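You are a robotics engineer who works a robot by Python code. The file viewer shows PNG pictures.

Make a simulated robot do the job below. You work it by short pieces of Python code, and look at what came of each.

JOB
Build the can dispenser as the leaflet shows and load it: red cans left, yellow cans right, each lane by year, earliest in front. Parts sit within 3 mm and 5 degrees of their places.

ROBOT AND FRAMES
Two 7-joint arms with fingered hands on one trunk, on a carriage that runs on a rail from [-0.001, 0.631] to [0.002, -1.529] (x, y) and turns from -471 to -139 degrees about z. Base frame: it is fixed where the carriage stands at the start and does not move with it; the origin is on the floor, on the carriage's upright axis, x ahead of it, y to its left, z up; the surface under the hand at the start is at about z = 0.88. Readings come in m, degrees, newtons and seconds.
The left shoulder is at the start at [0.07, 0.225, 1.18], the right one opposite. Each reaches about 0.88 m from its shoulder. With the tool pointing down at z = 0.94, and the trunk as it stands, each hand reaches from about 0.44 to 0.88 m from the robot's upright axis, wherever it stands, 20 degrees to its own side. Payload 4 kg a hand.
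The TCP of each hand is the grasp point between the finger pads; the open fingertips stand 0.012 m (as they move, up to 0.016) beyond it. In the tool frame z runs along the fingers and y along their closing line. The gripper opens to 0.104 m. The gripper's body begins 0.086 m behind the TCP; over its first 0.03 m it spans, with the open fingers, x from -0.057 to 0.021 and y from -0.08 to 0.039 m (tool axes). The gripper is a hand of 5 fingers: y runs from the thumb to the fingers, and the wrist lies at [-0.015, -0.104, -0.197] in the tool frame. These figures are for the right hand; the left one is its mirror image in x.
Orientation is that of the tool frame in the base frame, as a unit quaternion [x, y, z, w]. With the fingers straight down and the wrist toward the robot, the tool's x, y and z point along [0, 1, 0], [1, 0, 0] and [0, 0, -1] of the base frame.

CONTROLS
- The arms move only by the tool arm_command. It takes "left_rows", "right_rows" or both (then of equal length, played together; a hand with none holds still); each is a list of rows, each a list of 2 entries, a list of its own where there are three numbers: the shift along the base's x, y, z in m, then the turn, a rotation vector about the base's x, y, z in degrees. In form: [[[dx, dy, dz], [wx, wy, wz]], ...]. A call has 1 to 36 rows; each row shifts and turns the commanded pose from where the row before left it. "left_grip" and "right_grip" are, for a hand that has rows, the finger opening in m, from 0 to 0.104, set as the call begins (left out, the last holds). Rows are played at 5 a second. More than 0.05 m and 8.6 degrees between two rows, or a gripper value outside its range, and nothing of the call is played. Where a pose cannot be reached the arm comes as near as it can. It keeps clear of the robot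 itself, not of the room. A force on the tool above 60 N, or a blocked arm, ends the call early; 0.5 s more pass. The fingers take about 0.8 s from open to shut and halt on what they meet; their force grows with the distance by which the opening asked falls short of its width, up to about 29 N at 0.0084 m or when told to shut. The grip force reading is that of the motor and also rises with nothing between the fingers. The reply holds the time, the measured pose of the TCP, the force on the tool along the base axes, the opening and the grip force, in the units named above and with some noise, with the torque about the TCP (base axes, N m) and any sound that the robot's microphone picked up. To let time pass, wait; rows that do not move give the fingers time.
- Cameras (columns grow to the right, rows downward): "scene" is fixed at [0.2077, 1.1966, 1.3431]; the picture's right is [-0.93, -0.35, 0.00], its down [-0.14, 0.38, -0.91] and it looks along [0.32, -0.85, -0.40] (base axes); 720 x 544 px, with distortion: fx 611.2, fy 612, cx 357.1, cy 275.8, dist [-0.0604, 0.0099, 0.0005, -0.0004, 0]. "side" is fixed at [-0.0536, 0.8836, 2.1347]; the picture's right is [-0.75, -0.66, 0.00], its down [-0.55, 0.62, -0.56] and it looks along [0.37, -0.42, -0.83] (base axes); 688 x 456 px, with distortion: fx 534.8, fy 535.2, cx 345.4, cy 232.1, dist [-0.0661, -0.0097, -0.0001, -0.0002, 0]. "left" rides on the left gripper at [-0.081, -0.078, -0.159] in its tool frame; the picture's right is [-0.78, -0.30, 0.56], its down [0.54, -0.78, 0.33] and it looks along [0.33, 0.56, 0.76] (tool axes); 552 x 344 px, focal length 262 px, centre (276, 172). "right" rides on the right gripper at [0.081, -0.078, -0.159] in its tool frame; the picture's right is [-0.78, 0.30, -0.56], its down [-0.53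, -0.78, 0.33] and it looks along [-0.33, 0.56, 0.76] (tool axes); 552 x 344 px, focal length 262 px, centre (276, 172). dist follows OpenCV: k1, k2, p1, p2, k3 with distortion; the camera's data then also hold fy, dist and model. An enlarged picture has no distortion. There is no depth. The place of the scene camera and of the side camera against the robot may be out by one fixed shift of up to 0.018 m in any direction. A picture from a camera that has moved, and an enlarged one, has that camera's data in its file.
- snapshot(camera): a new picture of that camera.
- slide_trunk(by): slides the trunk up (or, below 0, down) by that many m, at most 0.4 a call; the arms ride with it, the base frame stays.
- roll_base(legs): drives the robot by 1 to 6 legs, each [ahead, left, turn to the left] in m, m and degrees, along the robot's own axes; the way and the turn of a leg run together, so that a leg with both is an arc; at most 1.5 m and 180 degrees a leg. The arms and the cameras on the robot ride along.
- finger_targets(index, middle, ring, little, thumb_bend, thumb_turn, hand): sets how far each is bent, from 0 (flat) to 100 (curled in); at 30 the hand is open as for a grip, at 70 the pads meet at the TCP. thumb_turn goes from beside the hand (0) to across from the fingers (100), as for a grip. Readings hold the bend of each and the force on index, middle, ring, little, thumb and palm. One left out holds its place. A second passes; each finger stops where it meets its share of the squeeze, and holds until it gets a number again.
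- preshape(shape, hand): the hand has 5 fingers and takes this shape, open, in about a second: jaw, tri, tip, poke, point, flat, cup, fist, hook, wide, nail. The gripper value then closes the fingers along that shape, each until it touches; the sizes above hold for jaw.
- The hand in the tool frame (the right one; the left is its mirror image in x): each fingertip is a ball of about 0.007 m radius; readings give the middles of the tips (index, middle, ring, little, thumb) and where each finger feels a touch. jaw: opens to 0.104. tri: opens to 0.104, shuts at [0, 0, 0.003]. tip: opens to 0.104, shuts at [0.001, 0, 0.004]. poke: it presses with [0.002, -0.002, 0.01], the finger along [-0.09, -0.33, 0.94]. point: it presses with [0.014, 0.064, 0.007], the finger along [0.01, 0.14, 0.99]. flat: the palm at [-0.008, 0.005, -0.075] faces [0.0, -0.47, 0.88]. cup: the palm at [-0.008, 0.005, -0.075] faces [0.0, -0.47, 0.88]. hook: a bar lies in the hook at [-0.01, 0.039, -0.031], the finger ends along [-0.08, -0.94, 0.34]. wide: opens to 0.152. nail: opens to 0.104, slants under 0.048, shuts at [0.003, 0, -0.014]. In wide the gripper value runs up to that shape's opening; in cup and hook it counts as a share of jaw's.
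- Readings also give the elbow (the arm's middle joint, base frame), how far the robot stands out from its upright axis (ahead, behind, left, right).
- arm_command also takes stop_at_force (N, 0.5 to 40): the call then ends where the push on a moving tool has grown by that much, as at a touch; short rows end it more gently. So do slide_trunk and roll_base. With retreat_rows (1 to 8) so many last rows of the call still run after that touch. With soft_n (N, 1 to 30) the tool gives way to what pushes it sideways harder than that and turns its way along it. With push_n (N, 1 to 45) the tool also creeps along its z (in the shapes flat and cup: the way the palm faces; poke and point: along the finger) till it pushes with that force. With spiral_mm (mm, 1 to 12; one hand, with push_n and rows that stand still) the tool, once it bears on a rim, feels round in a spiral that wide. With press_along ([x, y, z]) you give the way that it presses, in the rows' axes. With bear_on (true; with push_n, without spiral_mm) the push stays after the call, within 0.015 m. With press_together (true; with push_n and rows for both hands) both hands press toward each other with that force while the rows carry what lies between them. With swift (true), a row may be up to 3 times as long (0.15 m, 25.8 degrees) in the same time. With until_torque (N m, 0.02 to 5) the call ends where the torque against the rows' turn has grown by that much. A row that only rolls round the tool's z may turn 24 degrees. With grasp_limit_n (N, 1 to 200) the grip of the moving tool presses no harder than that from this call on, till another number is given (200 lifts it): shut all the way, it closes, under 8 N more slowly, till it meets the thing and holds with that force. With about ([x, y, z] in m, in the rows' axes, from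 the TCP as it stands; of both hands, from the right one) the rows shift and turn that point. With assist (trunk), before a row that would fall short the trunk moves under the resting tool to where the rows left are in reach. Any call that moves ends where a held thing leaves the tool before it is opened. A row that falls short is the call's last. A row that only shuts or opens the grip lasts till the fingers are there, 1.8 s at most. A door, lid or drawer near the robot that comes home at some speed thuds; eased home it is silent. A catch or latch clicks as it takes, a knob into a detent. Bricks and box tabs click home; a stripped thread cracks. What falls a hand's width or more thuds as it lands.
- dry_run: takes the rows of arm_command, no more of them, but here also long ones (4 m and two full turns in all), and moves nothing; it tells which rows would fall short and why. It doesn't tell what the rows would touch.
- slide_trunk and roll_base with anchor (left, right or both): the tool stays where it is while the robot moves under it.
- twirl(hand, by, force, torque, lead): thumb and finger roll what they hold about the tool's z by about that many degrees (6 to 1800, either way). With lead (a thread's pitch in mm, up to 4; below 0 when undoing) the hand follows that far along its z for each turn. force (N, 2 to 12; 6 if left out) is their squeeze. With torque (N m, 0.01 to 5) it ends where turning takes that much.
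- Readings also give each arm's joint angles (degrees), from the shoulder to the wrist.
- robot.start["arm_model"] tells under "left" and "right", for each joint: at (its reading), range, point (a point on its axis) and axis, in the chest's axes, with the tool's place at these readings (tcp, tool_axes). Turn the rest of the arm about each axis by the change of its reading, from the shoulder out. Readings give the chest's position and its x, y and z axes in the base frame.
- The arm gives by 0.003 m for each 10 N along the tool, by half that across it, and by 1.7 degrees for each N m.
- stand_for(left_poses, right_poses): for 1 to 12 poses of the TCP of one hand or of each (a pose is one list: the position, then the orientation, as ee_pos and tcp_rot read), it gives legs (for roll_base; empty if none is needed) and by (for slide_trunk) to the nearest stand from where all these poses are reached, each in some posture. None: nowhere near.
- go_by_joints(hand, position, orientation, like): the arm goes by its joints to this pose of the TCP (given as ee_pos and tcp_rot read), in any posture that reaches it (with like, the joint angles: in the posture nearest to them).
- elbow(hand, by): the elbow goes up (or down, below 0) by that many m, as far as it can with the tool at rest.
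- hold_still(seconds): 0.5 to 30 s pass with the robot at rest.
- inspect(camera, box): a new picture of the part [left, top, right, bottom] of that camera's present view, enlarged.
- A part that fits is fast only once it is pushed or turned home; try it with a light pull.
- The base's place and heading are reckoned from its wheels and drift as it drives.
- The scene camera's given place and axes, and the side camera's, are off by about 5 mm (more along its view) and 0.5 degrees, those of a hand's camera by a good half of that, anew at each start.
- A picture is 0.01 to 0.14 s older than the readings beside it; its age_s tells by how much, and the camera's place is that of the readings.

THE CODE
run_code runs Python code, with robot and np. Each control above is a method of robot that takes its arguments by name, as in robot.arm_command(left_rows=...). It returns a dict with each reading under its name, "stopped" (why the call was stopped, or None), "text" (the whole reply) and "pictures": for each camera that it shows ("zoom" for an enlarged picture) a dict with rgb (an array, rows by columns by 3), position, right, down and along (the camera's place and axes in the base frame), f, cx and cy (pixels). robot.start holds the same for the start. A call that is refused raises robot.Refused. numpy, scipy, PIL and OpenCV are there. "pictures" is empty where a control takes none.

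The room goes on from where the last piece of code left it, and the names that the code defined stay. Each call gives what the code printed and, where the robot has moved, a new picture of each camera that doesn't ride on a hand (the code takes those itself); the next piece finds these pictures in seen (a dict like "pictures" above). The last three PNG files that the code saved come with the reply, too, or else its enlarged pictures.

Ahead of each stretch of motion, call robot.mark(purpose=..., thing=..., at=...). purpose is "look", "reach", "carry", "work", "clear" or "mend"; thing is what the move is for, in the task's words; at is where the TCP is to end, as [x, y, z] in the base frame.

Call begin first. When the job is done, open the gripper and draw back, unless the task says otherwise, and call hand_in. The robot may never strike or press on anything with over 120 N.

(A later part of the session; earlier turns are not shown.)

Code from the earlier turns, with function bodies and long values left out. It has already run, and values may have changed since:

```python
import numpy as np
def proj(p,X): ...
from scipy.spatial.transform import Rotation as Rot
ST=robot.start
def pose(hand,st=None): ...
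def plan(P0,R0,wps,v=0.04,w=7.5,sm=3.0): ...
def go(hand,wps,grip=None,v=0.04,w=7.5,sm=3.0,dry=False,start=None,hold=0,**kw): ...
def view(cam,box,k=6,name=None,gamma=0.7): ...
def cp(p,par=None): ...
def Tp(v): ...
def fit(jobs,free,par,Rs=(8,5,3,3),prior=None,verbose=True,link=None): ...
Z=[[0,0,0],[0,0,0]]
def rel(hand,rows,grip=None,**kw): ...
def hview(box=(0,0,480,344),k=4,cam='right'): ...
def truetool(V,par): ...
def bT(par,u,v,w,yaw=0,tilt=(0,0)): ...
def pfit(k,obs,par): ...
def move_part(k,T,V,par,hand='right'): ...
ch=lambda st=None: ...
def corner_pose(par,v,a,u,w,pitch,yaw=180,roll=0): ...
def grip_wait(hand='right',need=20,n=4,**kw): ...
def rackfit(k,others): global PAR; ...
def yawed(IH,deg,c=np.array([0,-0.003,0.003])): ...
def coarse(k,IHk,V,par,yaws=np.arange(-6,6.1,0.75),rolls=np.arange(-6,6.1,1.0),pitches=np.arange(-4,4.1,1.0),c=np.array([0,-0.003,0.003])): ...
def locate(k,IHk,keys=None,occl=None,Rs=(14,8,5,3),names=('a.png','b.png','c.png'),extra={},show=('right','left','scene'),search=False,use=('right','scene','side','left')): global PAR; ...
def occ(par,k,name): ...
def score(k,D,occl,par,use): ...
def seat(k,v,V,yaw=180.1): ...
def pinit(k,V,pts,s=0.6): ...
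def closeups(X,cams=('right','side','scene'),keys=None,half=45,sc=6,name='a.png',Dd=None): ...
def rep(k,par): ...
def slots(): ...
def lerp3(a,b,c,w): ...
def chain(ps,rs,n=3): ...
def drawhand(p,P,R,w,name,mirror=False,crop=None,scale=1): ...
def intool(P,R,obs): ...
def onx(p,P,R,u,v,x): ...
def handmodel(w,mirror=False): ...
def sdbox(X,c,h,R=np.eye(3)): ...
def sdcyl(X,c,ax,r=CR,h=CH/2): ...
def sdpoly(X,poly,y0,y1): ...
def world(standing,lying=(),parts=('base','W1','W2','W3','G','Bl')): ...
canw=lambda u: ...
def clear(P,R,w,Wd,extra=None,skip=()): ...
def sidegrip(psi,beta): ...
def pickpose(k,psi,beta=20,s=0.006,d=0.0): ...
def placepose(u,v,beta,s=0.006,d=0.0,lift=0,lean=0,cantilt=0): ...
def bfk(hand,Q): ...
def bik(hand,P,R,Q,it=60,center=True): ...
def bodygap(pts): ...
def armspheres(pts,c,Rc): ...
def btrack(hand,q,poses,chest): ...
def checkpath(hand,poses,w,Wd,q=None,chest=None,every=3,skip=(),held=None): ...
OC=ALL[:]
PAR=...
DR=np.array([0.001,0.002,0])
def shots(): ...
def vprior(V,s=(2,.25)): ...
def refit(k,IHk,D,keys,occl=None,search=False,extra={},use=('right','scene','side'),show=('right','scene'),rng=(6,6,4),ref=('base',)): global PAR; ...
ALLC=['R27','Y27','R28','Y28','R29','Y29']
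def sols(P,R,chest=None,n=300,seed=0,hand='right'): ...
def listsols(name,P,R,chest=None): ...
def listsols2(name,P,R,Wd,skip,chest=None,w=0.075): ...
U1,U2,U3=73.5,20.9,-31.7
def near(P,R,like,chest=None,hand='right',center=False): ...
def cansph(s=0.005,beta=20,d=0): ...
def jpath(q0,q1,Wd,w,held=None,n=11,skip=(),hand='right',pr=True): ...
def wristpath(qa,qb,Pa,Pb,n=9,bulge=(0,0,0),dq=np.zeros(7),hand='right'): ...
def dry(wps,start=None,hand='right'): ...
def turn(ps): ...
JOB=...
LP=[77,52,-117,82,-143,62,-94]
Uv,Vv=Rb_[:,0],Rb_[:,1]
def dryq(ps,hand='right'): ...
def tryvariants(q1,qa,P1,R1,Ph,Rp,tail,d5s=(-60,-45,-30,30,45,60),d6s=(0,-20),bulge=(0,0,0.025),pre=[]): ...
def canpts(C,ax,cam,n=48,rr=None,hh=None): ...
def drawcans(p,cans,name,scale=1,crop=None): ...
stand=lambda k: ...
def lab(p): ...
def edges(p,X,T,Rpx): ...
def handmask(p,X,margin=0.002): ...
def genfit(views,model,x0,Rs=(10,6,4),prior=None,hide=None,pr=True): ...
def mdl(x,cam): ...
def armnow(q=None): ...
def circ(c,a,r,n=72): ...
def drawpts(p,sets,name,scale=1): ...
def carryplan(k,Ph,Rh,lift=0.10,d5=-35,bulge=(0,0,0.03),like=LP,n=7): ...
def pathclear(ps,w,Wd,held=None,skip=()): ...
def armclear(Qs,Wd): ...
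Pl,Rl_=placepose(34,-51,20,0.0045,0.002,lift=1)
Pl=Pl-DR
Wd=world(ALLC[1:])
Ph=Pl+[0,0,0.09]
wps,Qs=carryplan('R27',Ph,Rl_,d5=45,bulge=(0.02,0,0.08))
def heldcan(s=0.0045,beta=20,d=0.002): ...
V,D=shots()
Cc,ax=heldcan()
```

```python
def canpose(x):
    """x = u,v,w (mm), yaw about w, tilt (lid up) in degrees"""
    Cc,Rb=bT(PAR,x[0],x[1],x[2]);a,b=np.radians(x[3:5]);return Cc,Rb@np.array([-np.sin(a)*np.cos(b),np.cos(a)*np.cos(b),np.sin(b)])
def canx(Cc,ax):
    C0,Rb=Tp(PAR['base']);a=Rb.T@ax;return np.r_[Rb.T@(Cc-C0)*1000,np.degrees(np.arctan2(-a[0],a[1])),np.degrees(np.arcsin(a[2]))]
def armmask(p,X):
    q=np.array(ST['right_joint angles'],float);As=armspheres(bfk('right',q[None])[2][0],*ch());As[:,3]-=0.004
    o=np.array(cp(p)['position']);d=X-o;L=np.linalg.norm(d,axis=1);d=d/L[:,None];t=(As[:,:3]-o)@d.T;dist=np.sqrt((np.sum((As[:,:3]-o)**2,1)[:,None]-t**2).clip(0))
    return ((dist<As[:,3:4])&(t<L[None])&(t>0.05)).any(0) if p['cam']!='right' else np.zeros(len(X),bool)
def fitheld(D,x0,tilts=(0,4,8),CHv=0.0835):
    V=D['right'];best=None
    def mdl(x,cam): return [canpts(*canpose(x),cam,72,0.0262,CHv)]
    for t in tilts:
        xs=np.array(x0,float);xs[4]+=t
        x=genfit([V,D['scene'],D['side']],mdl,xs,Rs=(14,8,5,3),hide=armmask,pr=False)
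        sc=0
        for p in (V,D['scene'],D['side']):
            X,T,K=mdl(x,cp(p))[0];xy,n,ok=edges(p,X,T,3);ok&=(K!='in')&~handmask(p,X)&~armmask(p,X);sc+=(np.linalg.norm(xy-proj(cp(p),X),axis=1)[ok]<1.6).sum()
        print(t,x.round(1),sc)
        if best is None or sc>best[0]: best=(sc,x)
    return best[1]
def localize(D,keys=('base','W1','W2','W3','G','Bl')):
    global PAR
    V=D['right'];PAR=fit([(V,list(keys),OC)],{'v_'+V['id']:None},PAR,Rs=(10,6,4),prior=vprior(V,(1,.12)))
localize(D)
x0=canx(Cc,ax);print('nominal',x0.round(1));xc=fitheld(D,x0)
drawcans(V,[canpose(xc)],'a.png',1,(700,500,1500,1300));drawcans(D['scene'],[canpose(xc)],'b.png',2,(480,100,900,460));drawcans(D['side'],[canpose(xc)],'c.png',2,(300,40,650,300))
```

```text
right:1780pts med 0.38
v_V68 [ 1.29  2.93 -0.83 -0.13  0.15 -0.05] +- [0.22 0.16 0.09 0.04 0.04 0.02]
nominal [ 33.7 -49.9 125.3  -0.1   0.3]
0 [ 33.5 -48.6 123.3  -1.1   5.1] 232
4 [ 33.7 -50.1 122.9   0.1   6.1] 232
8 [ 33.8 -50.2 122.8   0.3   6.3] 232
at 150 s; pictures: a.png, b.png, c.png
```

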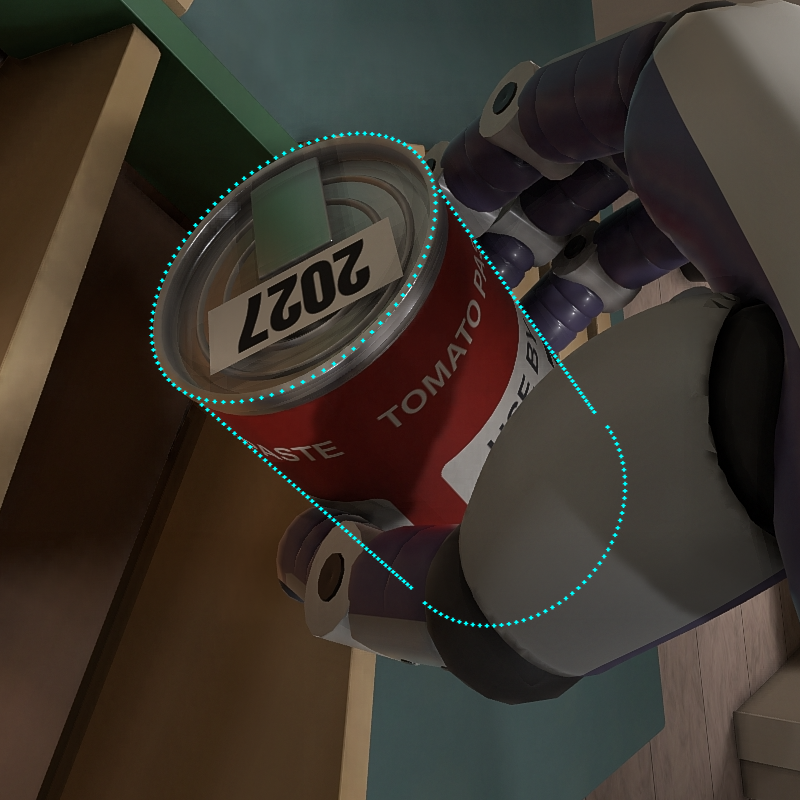

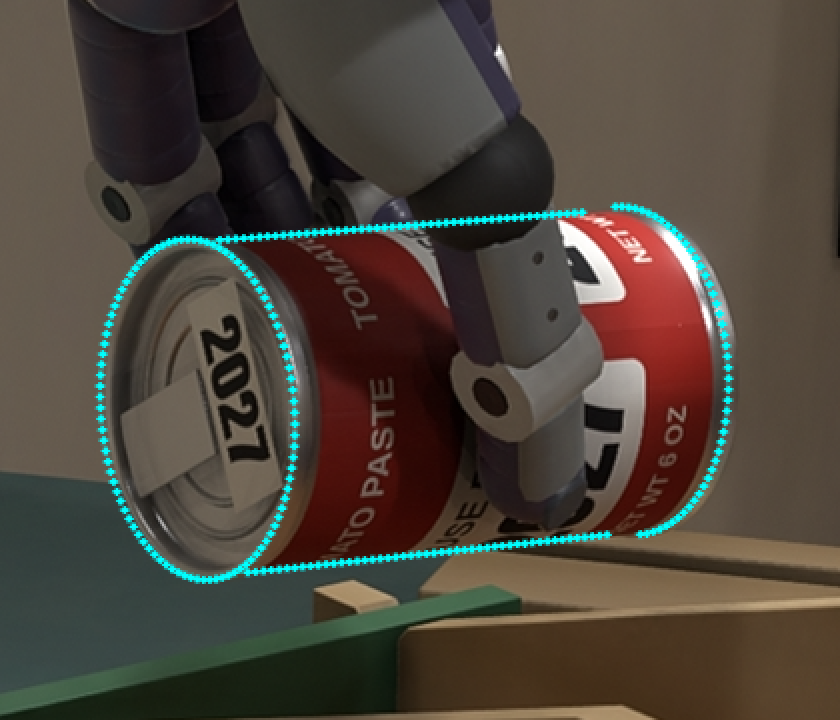

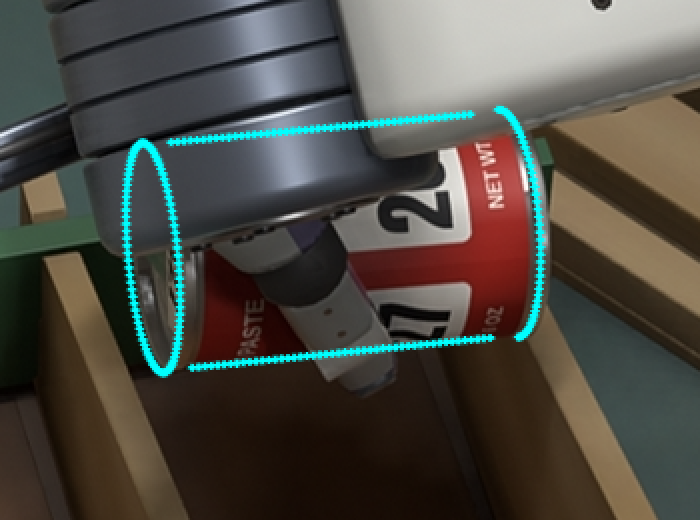

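```python
def tool_for_can(xnow,xt,V):
    Cn,an=canpose(xnow);Ct,at=canpose(xt);k=np.cross(an,at);Rr=Rot.from_rotvec(k/np.linalg.norm(k).clip(1e-9)*np.arcsin(np.linalg.norm(k))).as_matrix()
    Pv,Rv=truetool(V,PAR);P0,R0=pose('right');Pn=Ct+Rr@(Pv-Cn)
    return P0+(Pn-Pv),Rr@R0,Pn,Rr@Rv
xc=np.array([33.7,-50.2,122.8,0.2,6.2])
xt=np.array([34,-50.7,canw(34)+0.8,0,2.5]);Pl,Rl_,Pw,Rw=tool_for_can(xc,xt,V)
Wd=world(ALLC[1:]);print(Pl,[clear(Pw,Rw,w_,Wd)[:3] for w_ in(0.046,0.057)])
robot.mark(purpose='carry',thing='red 2027 can to the left lane',at=[float(x) for x in Pl])
wps=[(Pl+[0,0,0.072],Rl_,0.005,1.2),(Pl+[0,0,0.008],Rl_,0.005),(Pl,Rl_,0.003)]
r=go('right',wps,v=0.005,w=1.2,sm=1,hold=1,stop_at_force=5)
print((pose('right')[0]-Pl).round(4))
V,D=shots();localize(D)
drawcans(V,[canpose(xt)],'a.png',0.6);drawcans(D['side'],[canpose(xt)],'c.png')
```

```text
[0.5216 0.1205 0.9361] [[(3.1, 'W2', 'thumb'), (11.0, 'W3', 'little'), (12.3, 'G', 'middle')], [(3.0, 'W2', 'thumb'), (9.6, 'G', 'middle'), (11.1, 'W3', 'little')]]
stop: None t 154.4 P [0.5209 0.1198 0.9377] phi -36.14 z [-0.2377 -0.3186 -0.9176] F [0.6, 0.4, -1.5] M [0.03, -0.01, 0.03] w 0.045 gf 11.0 ff [5.1, 3.0, 1.7, 0.0, 10.4, 0.0] q [82.1, 48.7, -125.8, 82.0, -139.4, 62.9, -92.3] chest [-0.0005, 0.626, 1.3817]
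[-0.0007 -0.0007  0.0016]
right:1501pts med 0.61
v_V69 [ 0.51  0.82 -0.54 -0.08 -0.   -0.14] +- [0.18 0.11 0.06 0.03 0.04 0.03]
at 154 s; pictures: scene, side, a.png, c.png
```

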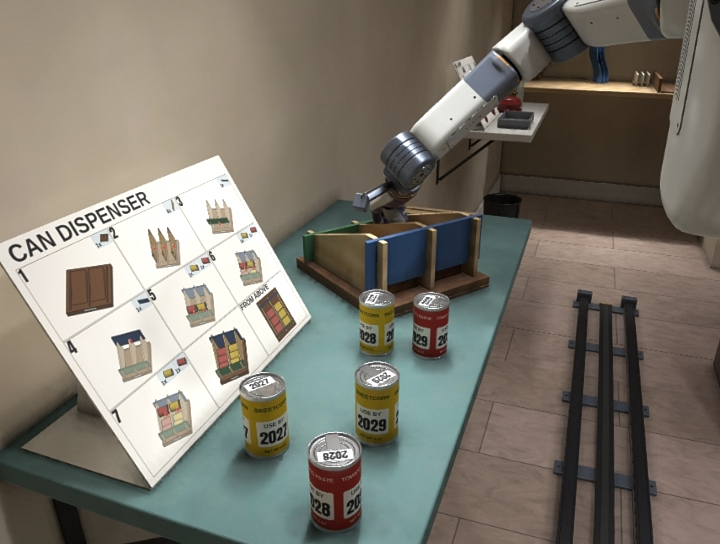

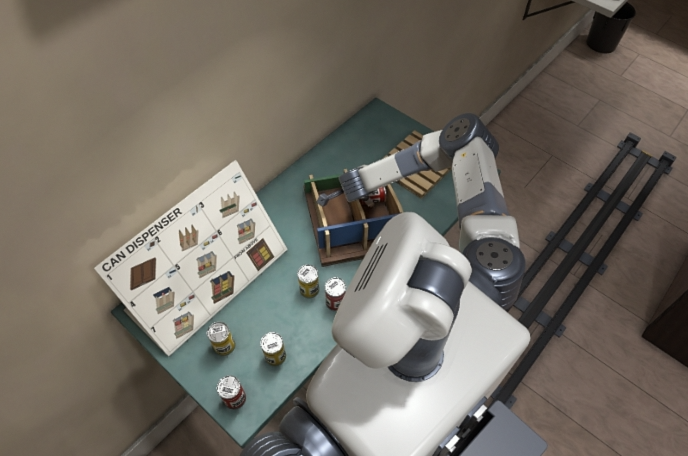

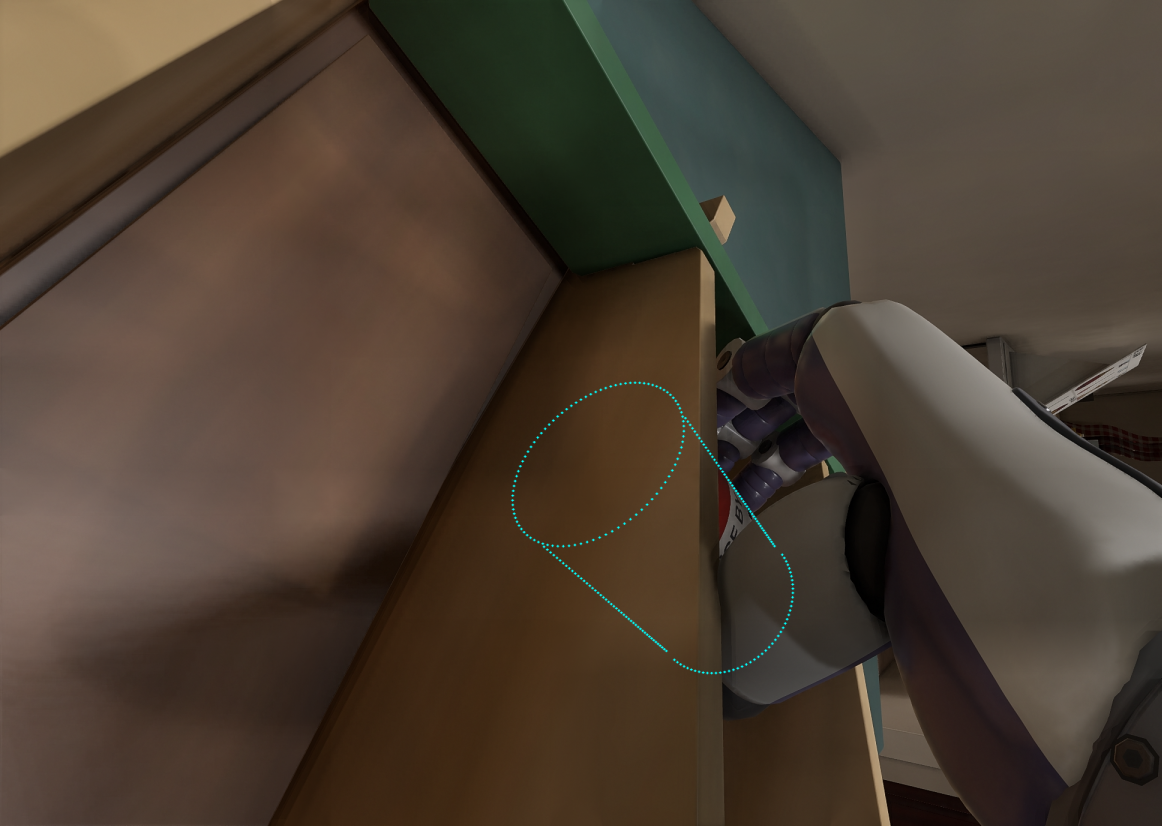

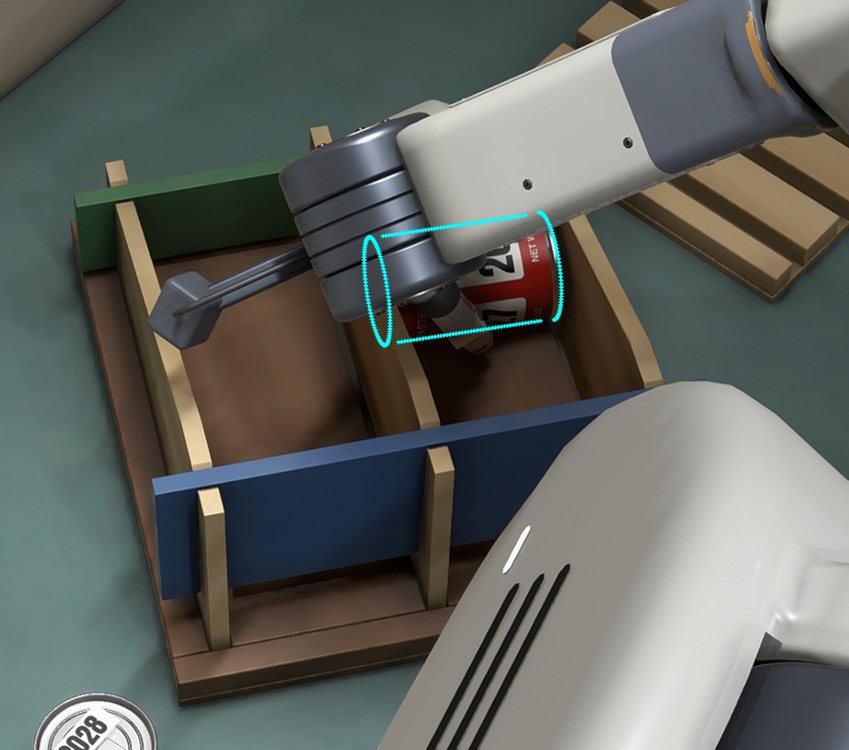

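```python
def pickscan(k,standing,psis,betas,like,w=0.072,s=0.0045,d=0.004):
    Wd=world(standing)
    for beta in betas:
        for psi in psis:
            Pp,Rp=pickpose(k,psi,beta,s,d);q,e,m=near(Pp,Rp,like,center=True)
            ac=[]
            for j3 in(-100,-120,-135):
                Q,mm,pts=sols(Pp,Rp,n=120);ok=(Q[:,5]<5)&(Q[:,4]<0)&(Q[:,6]<0)
                if not ok.any(): continue
                i=np.where(ok)[0][np.abs(Q[ok,2]-j3).argmin()];ac.append((round(Q[i,2]),armclear(Q[i][None],Wd)))
            print(k,psi,beta,q.round(0),round(m),clear(Pp,Rp,w,Wd,skip=(k,))[:3],ac)
pickscan('Y27',ALLC[1:],(78,81,84,87,90),(18,20),JOB['Y27'][5])
```

```text
Y27 78 18 [  52.   17. -114.   79.  -60.  -40. -151.] 21 [(-2.6, 'Y29', 'wrist'), (4.1, 'table', 'little'), (35.5, 'R29', 'wrist')] [(-97, (17, 'R29')), (-120, (25, 'R29')), (-135, (29, 'R29'))]
Y27 81 18 [  51.   18. -112.   78.  -66.  -36. -148.] 24 [(4.1, 'Y29', 'wrist'), (4.1, 'table', 'little'), (27.7, 'R29', 'wrist')] [(-99, (13, 'R29')), (-119, (18, 'R29')), (-135, (22, 'R29'))]
Y27 84 18 [  50.   19. -109.   76.  -72.  -31. -144.] 28 [(4.1, 'table', 'little'), (11.0, 'Y29', 'wrist'), (21.0, 'R29', 'wrist')] [(-100, (9, 'R29')), (-120, (12, 'R29')), (-136, (16, 'R29'))]
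Y27 87 18 [  50.   19. -107.   75.  -80.  -27. -138.] 34 [(4.1, 'table', 'little'), (15.7, 'R29', 'wrist'), (17.9, 'Y29', 'wrist')] [(-102, (4, 'R29')), (-122, (8, 'R29')), (-137, (12, 'R29'))]
Y27 90 18 [  50.   19. -106.   73.  -89.  -25. -130.] 41 [(4.1, 'table', 'little'), (10.5, 'Y28', 'wrist'), (12.0, 'R29', 'wrist')] [(-102, (0, 'R29')), (-124, (6, 'R29')), (-133, (8, 'R29'))]
Y27 78 20 [  55.   16. -118.   80.  -55.  -41. -153.] 19 [(-3.7, 'Y29', 'wrist'), (5.1, 'table', 'little'), (36.5, 'leaflet', 'ring')] [(-96, (21, 'R29')), (-119, (29, 'R29')), (-134, (33, 'R29'))]
Y27 81 20 [  54.   17. -115.   79.  -60.  -37. -151.] 21 [(3.1, 'Y29', 'wrist'), (5.1, 'table', 'little'), (30.4, 'R29', 'wrist')] [(-98, (17, 'R29')), (-118, (22, 'R29')), (-135, (26, 'R29'))]
Y27 84 20 [  53.   18. -113.   78.  -66.  -32. -148.] 24 [(5.1, 'table', 'little'), (9.9, 'Y29', 'wrist'), (23.8, 'R29', 'wrist')] [(-99, (13, 'R29')), (-120, (17, 'R29')), (-135, (21, 'R29'))]
Y27 87 20 [  52.   19. -110.   76.  -74.  -28. -143.] 29 [(5.1, 'table', 'little'), (16.8, 'Y29', 'wrist'), (18.6, 'R29', 'wrist')] [(-100, (8, 'R29')), (-122, (13, 'R29')), (-136, (18, 'R29'))]
Y27 90 20 [  51.   20. -107.   75.  -83.  -24. -136.] 36 [(5.1, 'table', 'little'), (13.2, 'Y28', 'wrist'), (15.0, 'R29', 'wrist')] [(-102, (5, 'R29')), (-124, (11, 'R29')), (-137, (15, 'R29'))]
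at 154 s; pictures: none, as the robot has not moved
```

```python
def release(thing,up=0.10,w=0.058,side=-0.002):
    P0,R0=pose('right');Pu=P0+[0,0,up]+side*Vv
    robot.mark(purpose='clear',thing=thing,at=[float(x) for x in Pu])
    dz=np.array([0.008,0.016]+[ (up-0.024)/3]*3)
    rows=[Z]+[(np.array([0,0,z])+(side*Vv/2 if i<2 else 0),[0,0,0]) for i,z in enumerate(dz)]
    r=rel('right',rows,grip=w);print([l for l in r['text'].split('\n') if 'sound' in l.lower() or 'heard' in l.lower()]);return r
r=release('red 2027 can')
S=view('side',[295,150,430,272],6);V=hview();PAR['v_'+V['id']][:3]=DR*1000
drawcans(S,[canpose([U1,-50.7,canw(U1),0,0])],'a.png');drawcans(V,[canpose([U1,-50.7,canw(U1),0,0])],'b.png',0.6)
print(r['text'][:600])
```

```text
stop: None t 156.8 P [0.5191 0.1189 1.0363] phi -36.12 z [-0.2368 -0.3203 -0.9172] F [1.0, 0.2, -0.1] M [0.02, -0.04, -0.05] w 0.0596 gf 0.1 ff [0.0, 0.0, 0.0, 0.0, 0.0, 0.0] q [93.9, 56.0, -124.0, 93.2, -135.0, 71.3, -100.5] chest [-0.002, 0.6262, 1.3848]
[]
clock: 156.8
left_ee_pos: [0.143, 1.1148, 0.9087]
left_tcp_rot: [0.663, 0.749, 0.0, -0.001]
left_contact_force: [-0.8, -0.2, 0.3]
left_moment: [0.0, 0.02, -0.01]
left_gripper_width: 0.1039
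left_grasp_force: 0.0
left_shape: jaw
left_bend: [30.0, 30.0, 30.0, 30.0, 30.0, 97.0]
left_finger forces: [0.1, 0.0, 0.0, 0.0, 0.0, 0.1]
left_fingertips: [[-0.0055, 0.0577, 0.0029], [0.0112, 0.059, 0.0042], [0.0286, 0.0599, 0.0002], [0.0434, 0.0577, -0.0193], [-0.0003, -0.0588, 0.0016]]
left_joint angles: [-51.0, -1.2, 58.3, 114.4, 68.8, -56.3, -50.1]
left_elbow: [-0.1655, 0.8799, 1.1604]
right_ee_pos: [0.51
at 157 s; pictures: scene, side, a.png, b.png
```

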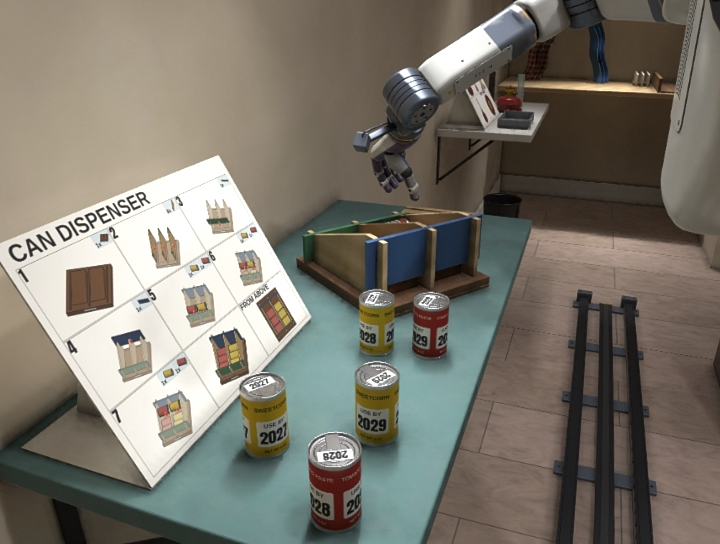

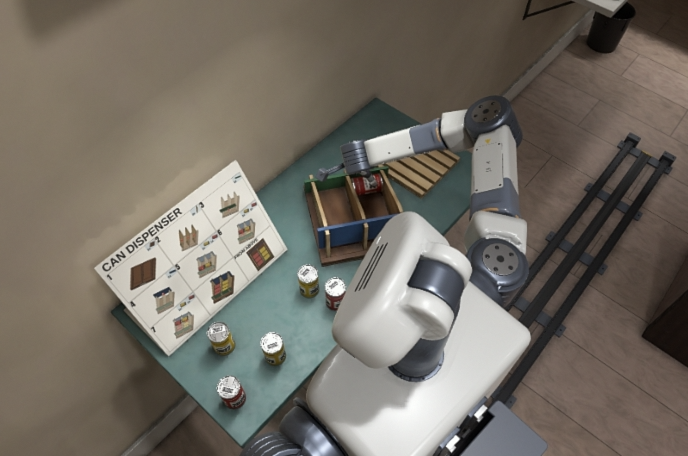

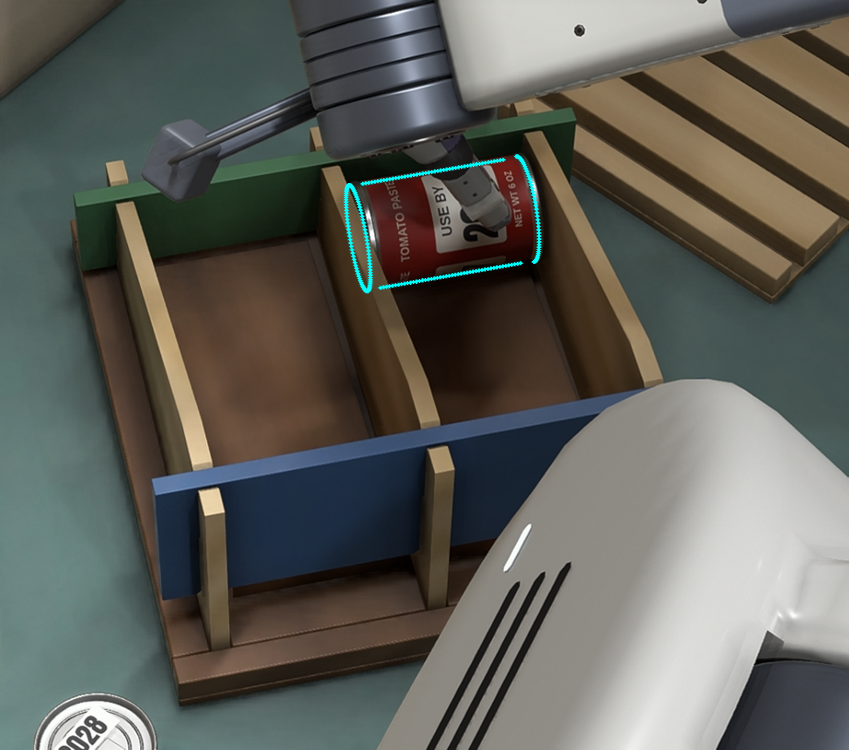

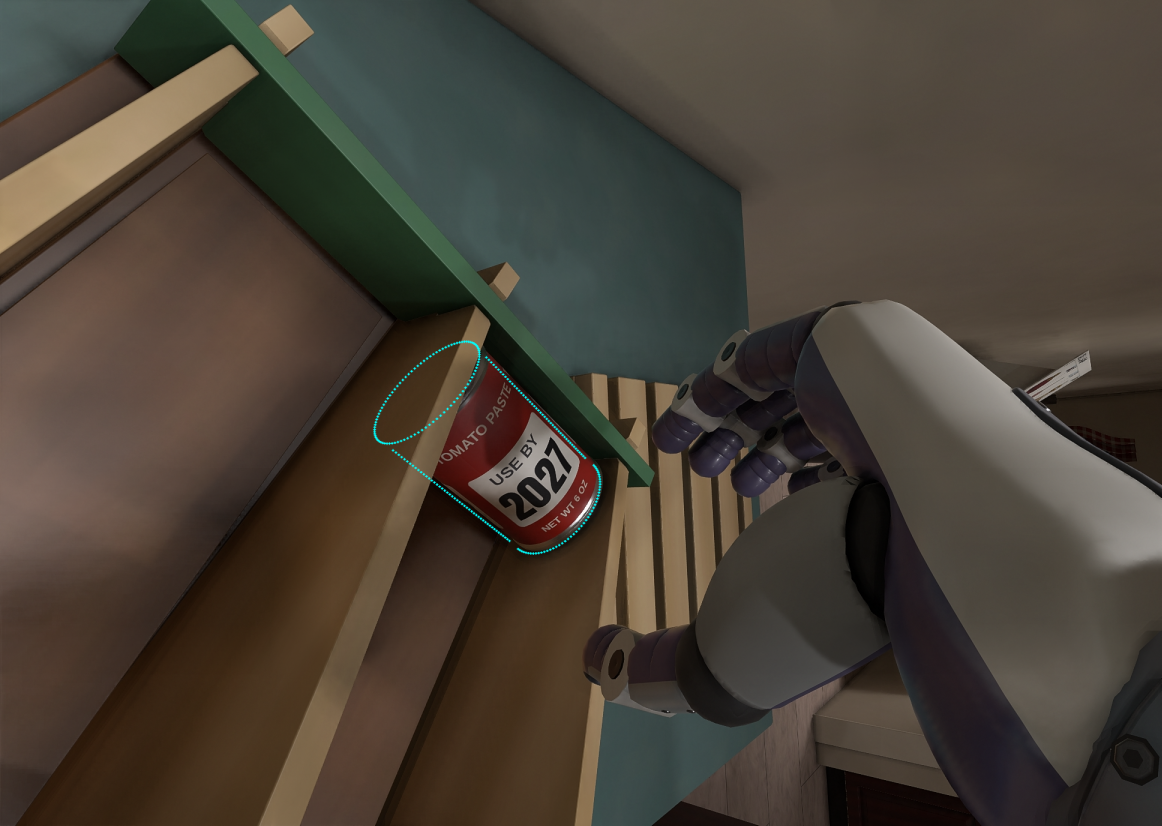

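```python
def reachplan(Ph,Rp,like,d5,bulge,n=7):
    P1,R1=pose('right');q1=np.array(ST['right_joint angles'],float);qa,e,m=near(Ph,Rp,like,center=True)
    mid,Qs=wristpath(q1,qa,P1,Ph,n,bulge=bulge,dq=[0,0,0,0,d5,0,-d5]);return mid[1:-1]+[(Ph,Rp)],Qs
def testreach(Ph,Rp,Pp,like,Wd,bulge,d5s=(-45,-30,0,30,45),w=0.075):
    for d5 in d5s:
        wps,Qs=reachplan(Ph,Rp,like,d5,bulge);res=[]
        for vv,ww in((0.04,7.5),(0.033,6.2)):
            ps=plan(*pose('right'),wps,vv,ww,3.0);res.append((len(ps),dryq(ps+[(Pp,Rp)])))
        print(d5,turn(ps),res,pathclear(ps,w,Wd),armclear(Qs,Wd))
Pp,Rp=pickpose('Y27',85.5,20,0.0045,0.004);Pp=Pp-DR;Ph=Pp+[0,0,0.10];Wd=world(ALLC[1:],[(U1,-51)])
testreach(Ph,Rp,Pp,JOB['Y27'][5],Wd,(0.01,0,0.065))
```

```text
-45 112 [(21, 'ok'), (24, 'ok')] [(31, 'Y27', 'little', 23), (40, 'W2', 'thumb', 3), (55, 'Bl', 'thumb', 6), (57, 'W3', 'thumb', 0)] (96, 'R29')
-30 108 [(20, 'ok'), (24, 'ok')] [(31, 'Y27', 'little', 23), (42, 'W2', 'thumb', 3), (57, 'W3', 'thumb', 0), (58, 'Bl', 'thumb', 5)] (96, 'R29')
0 104 [(20, 'ok'), (24, 'ok')] [(31, 'Y27', 'little', 23), (46, 'W2', 'thumb', 2), (58, 'W3', 'thumb', 0), (64, 'Bl', 'thumb', 5)] (96, 'R29')
30 107 [(21, 'ok'), (25, 'ok')] [(31, 'Y27', 'little', 24), (48, 'W2', 'thumb', 2), (57, 'W3', 'thumb', 0), (61, 'W1', 'ring', 10)] (96, 'R29')
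45 109 [(22, 'ok'), (26, 'ok')] [(31, 'Y27', 'little', 25), (50, 'W2', 'thumb', 2), (57, 'W3', 'thumb', 0), (59, 'W1', 'ring', 11)] (96, 'R29')
at 157 s; pictures: scene, side
```

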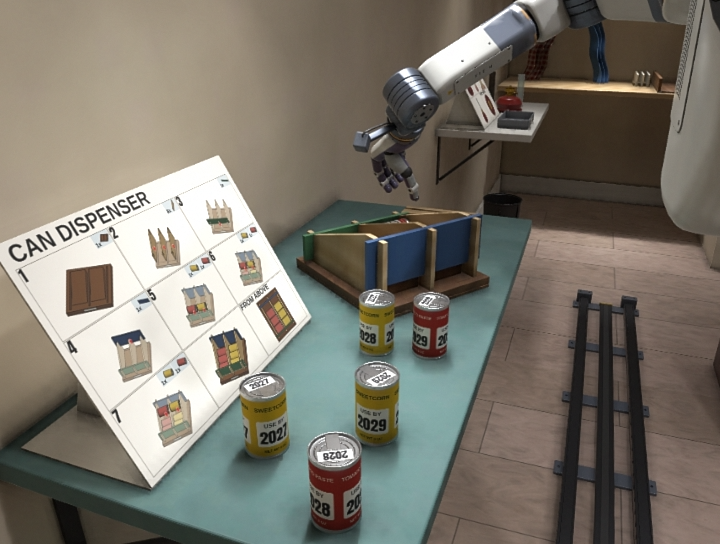

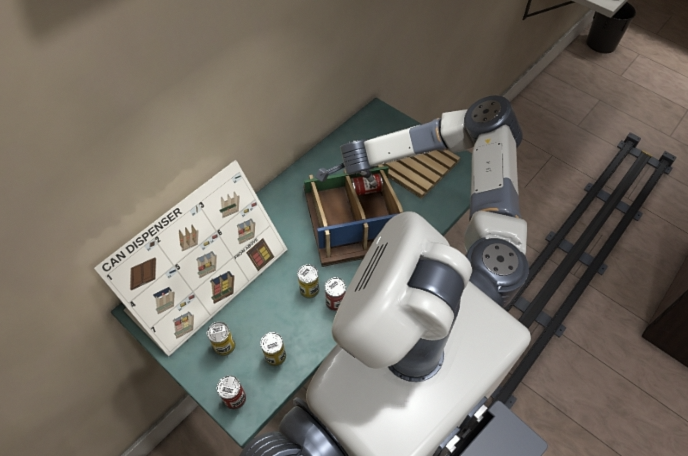

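```python
wps,Qs=reachplan(Ph,Rp,JOB['Y27'][5],-30,(0.01,0,0.055));wps=wps+[(Pp+[0,0,0.04],Rp,0.016)]
ps=plan(*pose('right'),wps,0.04,7.5,3.0);pc=pathclear(ps,0.075,Wd);t=dryq(ps+[(Pp,Rp)]);print(len(ps),pc,t)
if t=='ok' and pc[0][0]>7:
    robot.mark(purpose='reach',thing='yellow 2027 can',at=[float(x) for x in Pp])
    r=go('right',wps,grip=0.075)
    q=np.array(ST['right_joint angles'],float);qf,e,m=near(Pp,Rp,q);print(qf.round(0),armclear(qf[None],Wd),(pose('right')[0]-Pp).round(4))
    V=hview();PAR['v_'+V['id']][:3]=DR*1000;C=view('scene',[220,240,480,470],4)
    drawcans(V,[stand('Y27')],'a.png',0.6);drawcans(C,[stand(k) for k in ALLC[1:]],'b.png')
```

```text
24 [(10, 'Y27', 'thumb', 23), (27, 'Y29', 'palm', 23), (39, 'R29', 'wrist', 23), (40, 'W2', 'thumb', 3)] ok
stop: None t 162.0 P [0.5102 0.6947 0.9664] phi -4.56 z [ 0.0739  0.9357 -0.3449] F [0.0, -0.2, 1.4] M [0.0, 0.04, 0.0] w 0.0765 gf 0.1 ff [0.0, 0.1, 0.0, 0.0, 0.1, 0.0] q [19.6, 17.9, -55.9, 85.3, -142.5, 9.1, -114.0] chest [-0.0021, 0.626, 1.3848]
[  23.   17.  -63.   76. -139.   -0. -114.] (9, 'R29') [ 0.0008 -0.0014  0.0401]
at 162 s; pictures: scene, side, a.png, b.png
```

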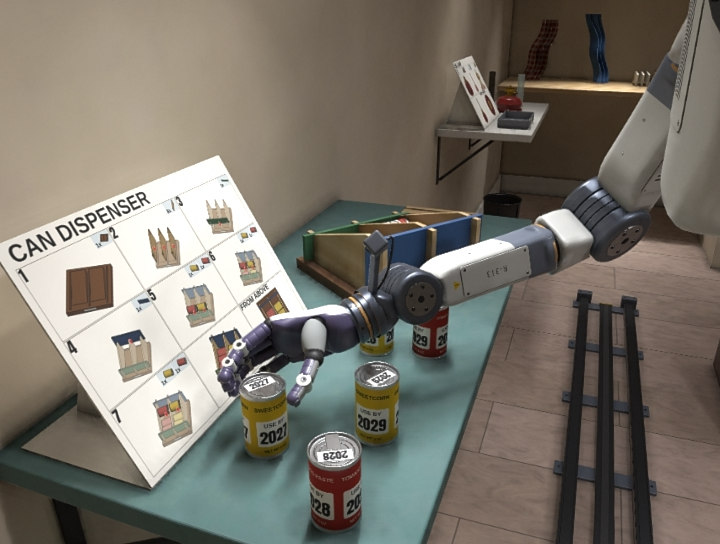

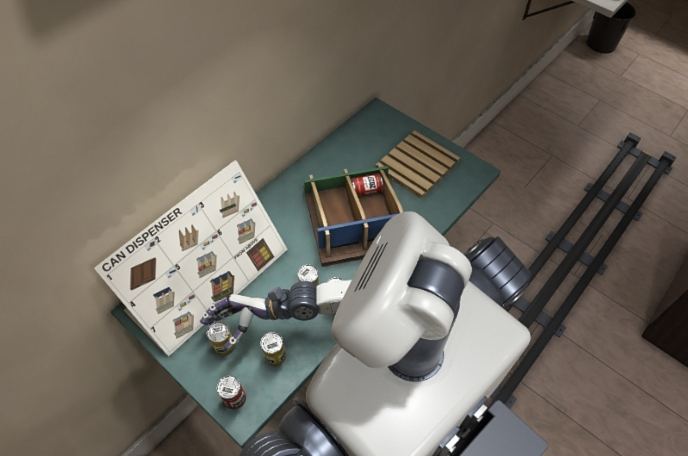

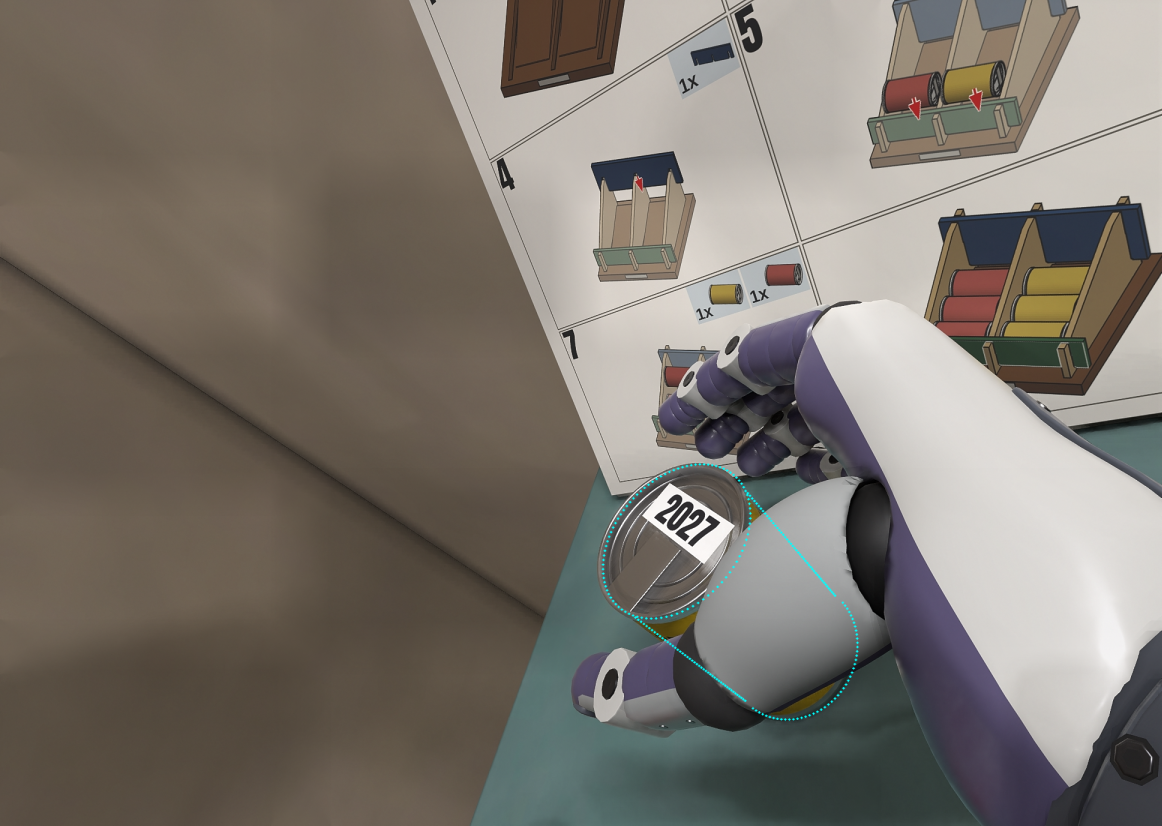

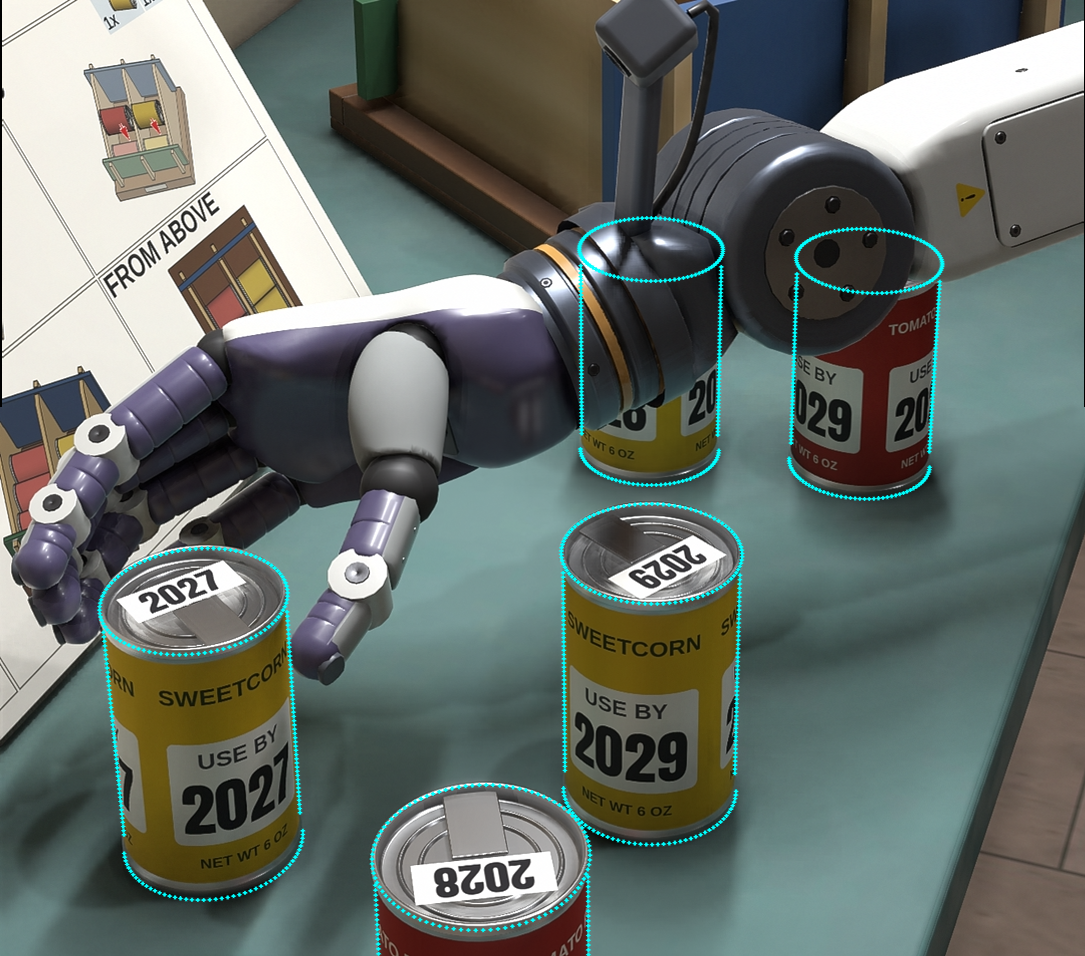

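```python
def armspheres(pts,c,Rc):
    X=[np.r_[c+Rc@(pts[3]*(1-t)+pts[5]*t),0.043+0.016*(t<0.2)] for t in np.linspace(0,0.9,19)]+[np.r_[c+Rc@(pts[1]*(1-t)+pts[3]*t),0.055] for t in(0.4,0.7)]
    return np.array(X)
print([ (round(Q[2]),armclear(Q[None],Wd)) for Q in [near(Pp,Rp,q+[dj,0,-1.5*dj,0,0,0,0])[0] for dj in(-10,0,10,20)]])
r=go('right',[(Pp+[0,0,0.012],Rp,0.012),(Pp,Rp,0.008)],v=0.012,w=5,sm=1.5,hold=1)
dP=pose('right')[0]-Pp;print(dP.round(4),armclear(np.array(ST['right_joint angles'])[None],Wd))
if r['stopped'] is None and np.abs(dP).max()<0.003:
    r=rel('right',[Z,Z],grip=0.036)
    print(np.array(ST['right_fingertips']).round(4))
V=hview();PAR['v_'+V['id']][:3]=DR*1000;C=view('scene',[220,240,480,470],4)
drawcans(V,[stand('Y27')],'a.png',0.6);drawcans(C,[stand(k) for k in ALLC[1:]],'b.png')
```

```text
[(-63, (9, 'R29')), (-63, (9, 'R29')), (-63, (9, 'R29')), (-63, (9, 'R29'))]
stop: None t 163.5 P [0.509  0.6969 0.9246] phi -4.56 z [ 0.0739  0.9357 -0.3449] F [-0.7, -0.1, 0.1] M [-0.02, -0.02, -0.01] w 0.0765 gf 0.1 ff [0.1, 0.1, 0.1, 0.1, 0.0, 0.1] q [22.1, 17.3, -62.3, 77.0, -140.0, 0.7, -113.8] chest [-0.0022, 0.626, 1.3848]
[-0.0004  0.0008 -0.0017] (11, 'R29')
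stop: None t 164.8 P [0.5091 0.697  0.925 ] phi -4.56 z [ 0.0739  0.9357 -0.3449] F [-0.9, 0.4, 0.6] M [-0.04, -0.05, 0.01] w 0.04 gf 24.7 ff [14.4, 8.6, 3.6, 0.1, 26.2, 0.0] q [22.1, 17.3, -62.2, 77.1, -140.1, 0.8, -113.9] chest [-0.0023, 0.6261, 1.3848]
[[ 0.0054  0.0271  0.0043]
 [-0.0107  0.0288  0.0044]
 [-0.0274  0.029  -0.0004]
 [-0.0422  0.0247 -0.0117]
 [ 0.0013 -0.0317  0.0022]]
at 165 s; pictures: scene, side, a.png, b.png
```

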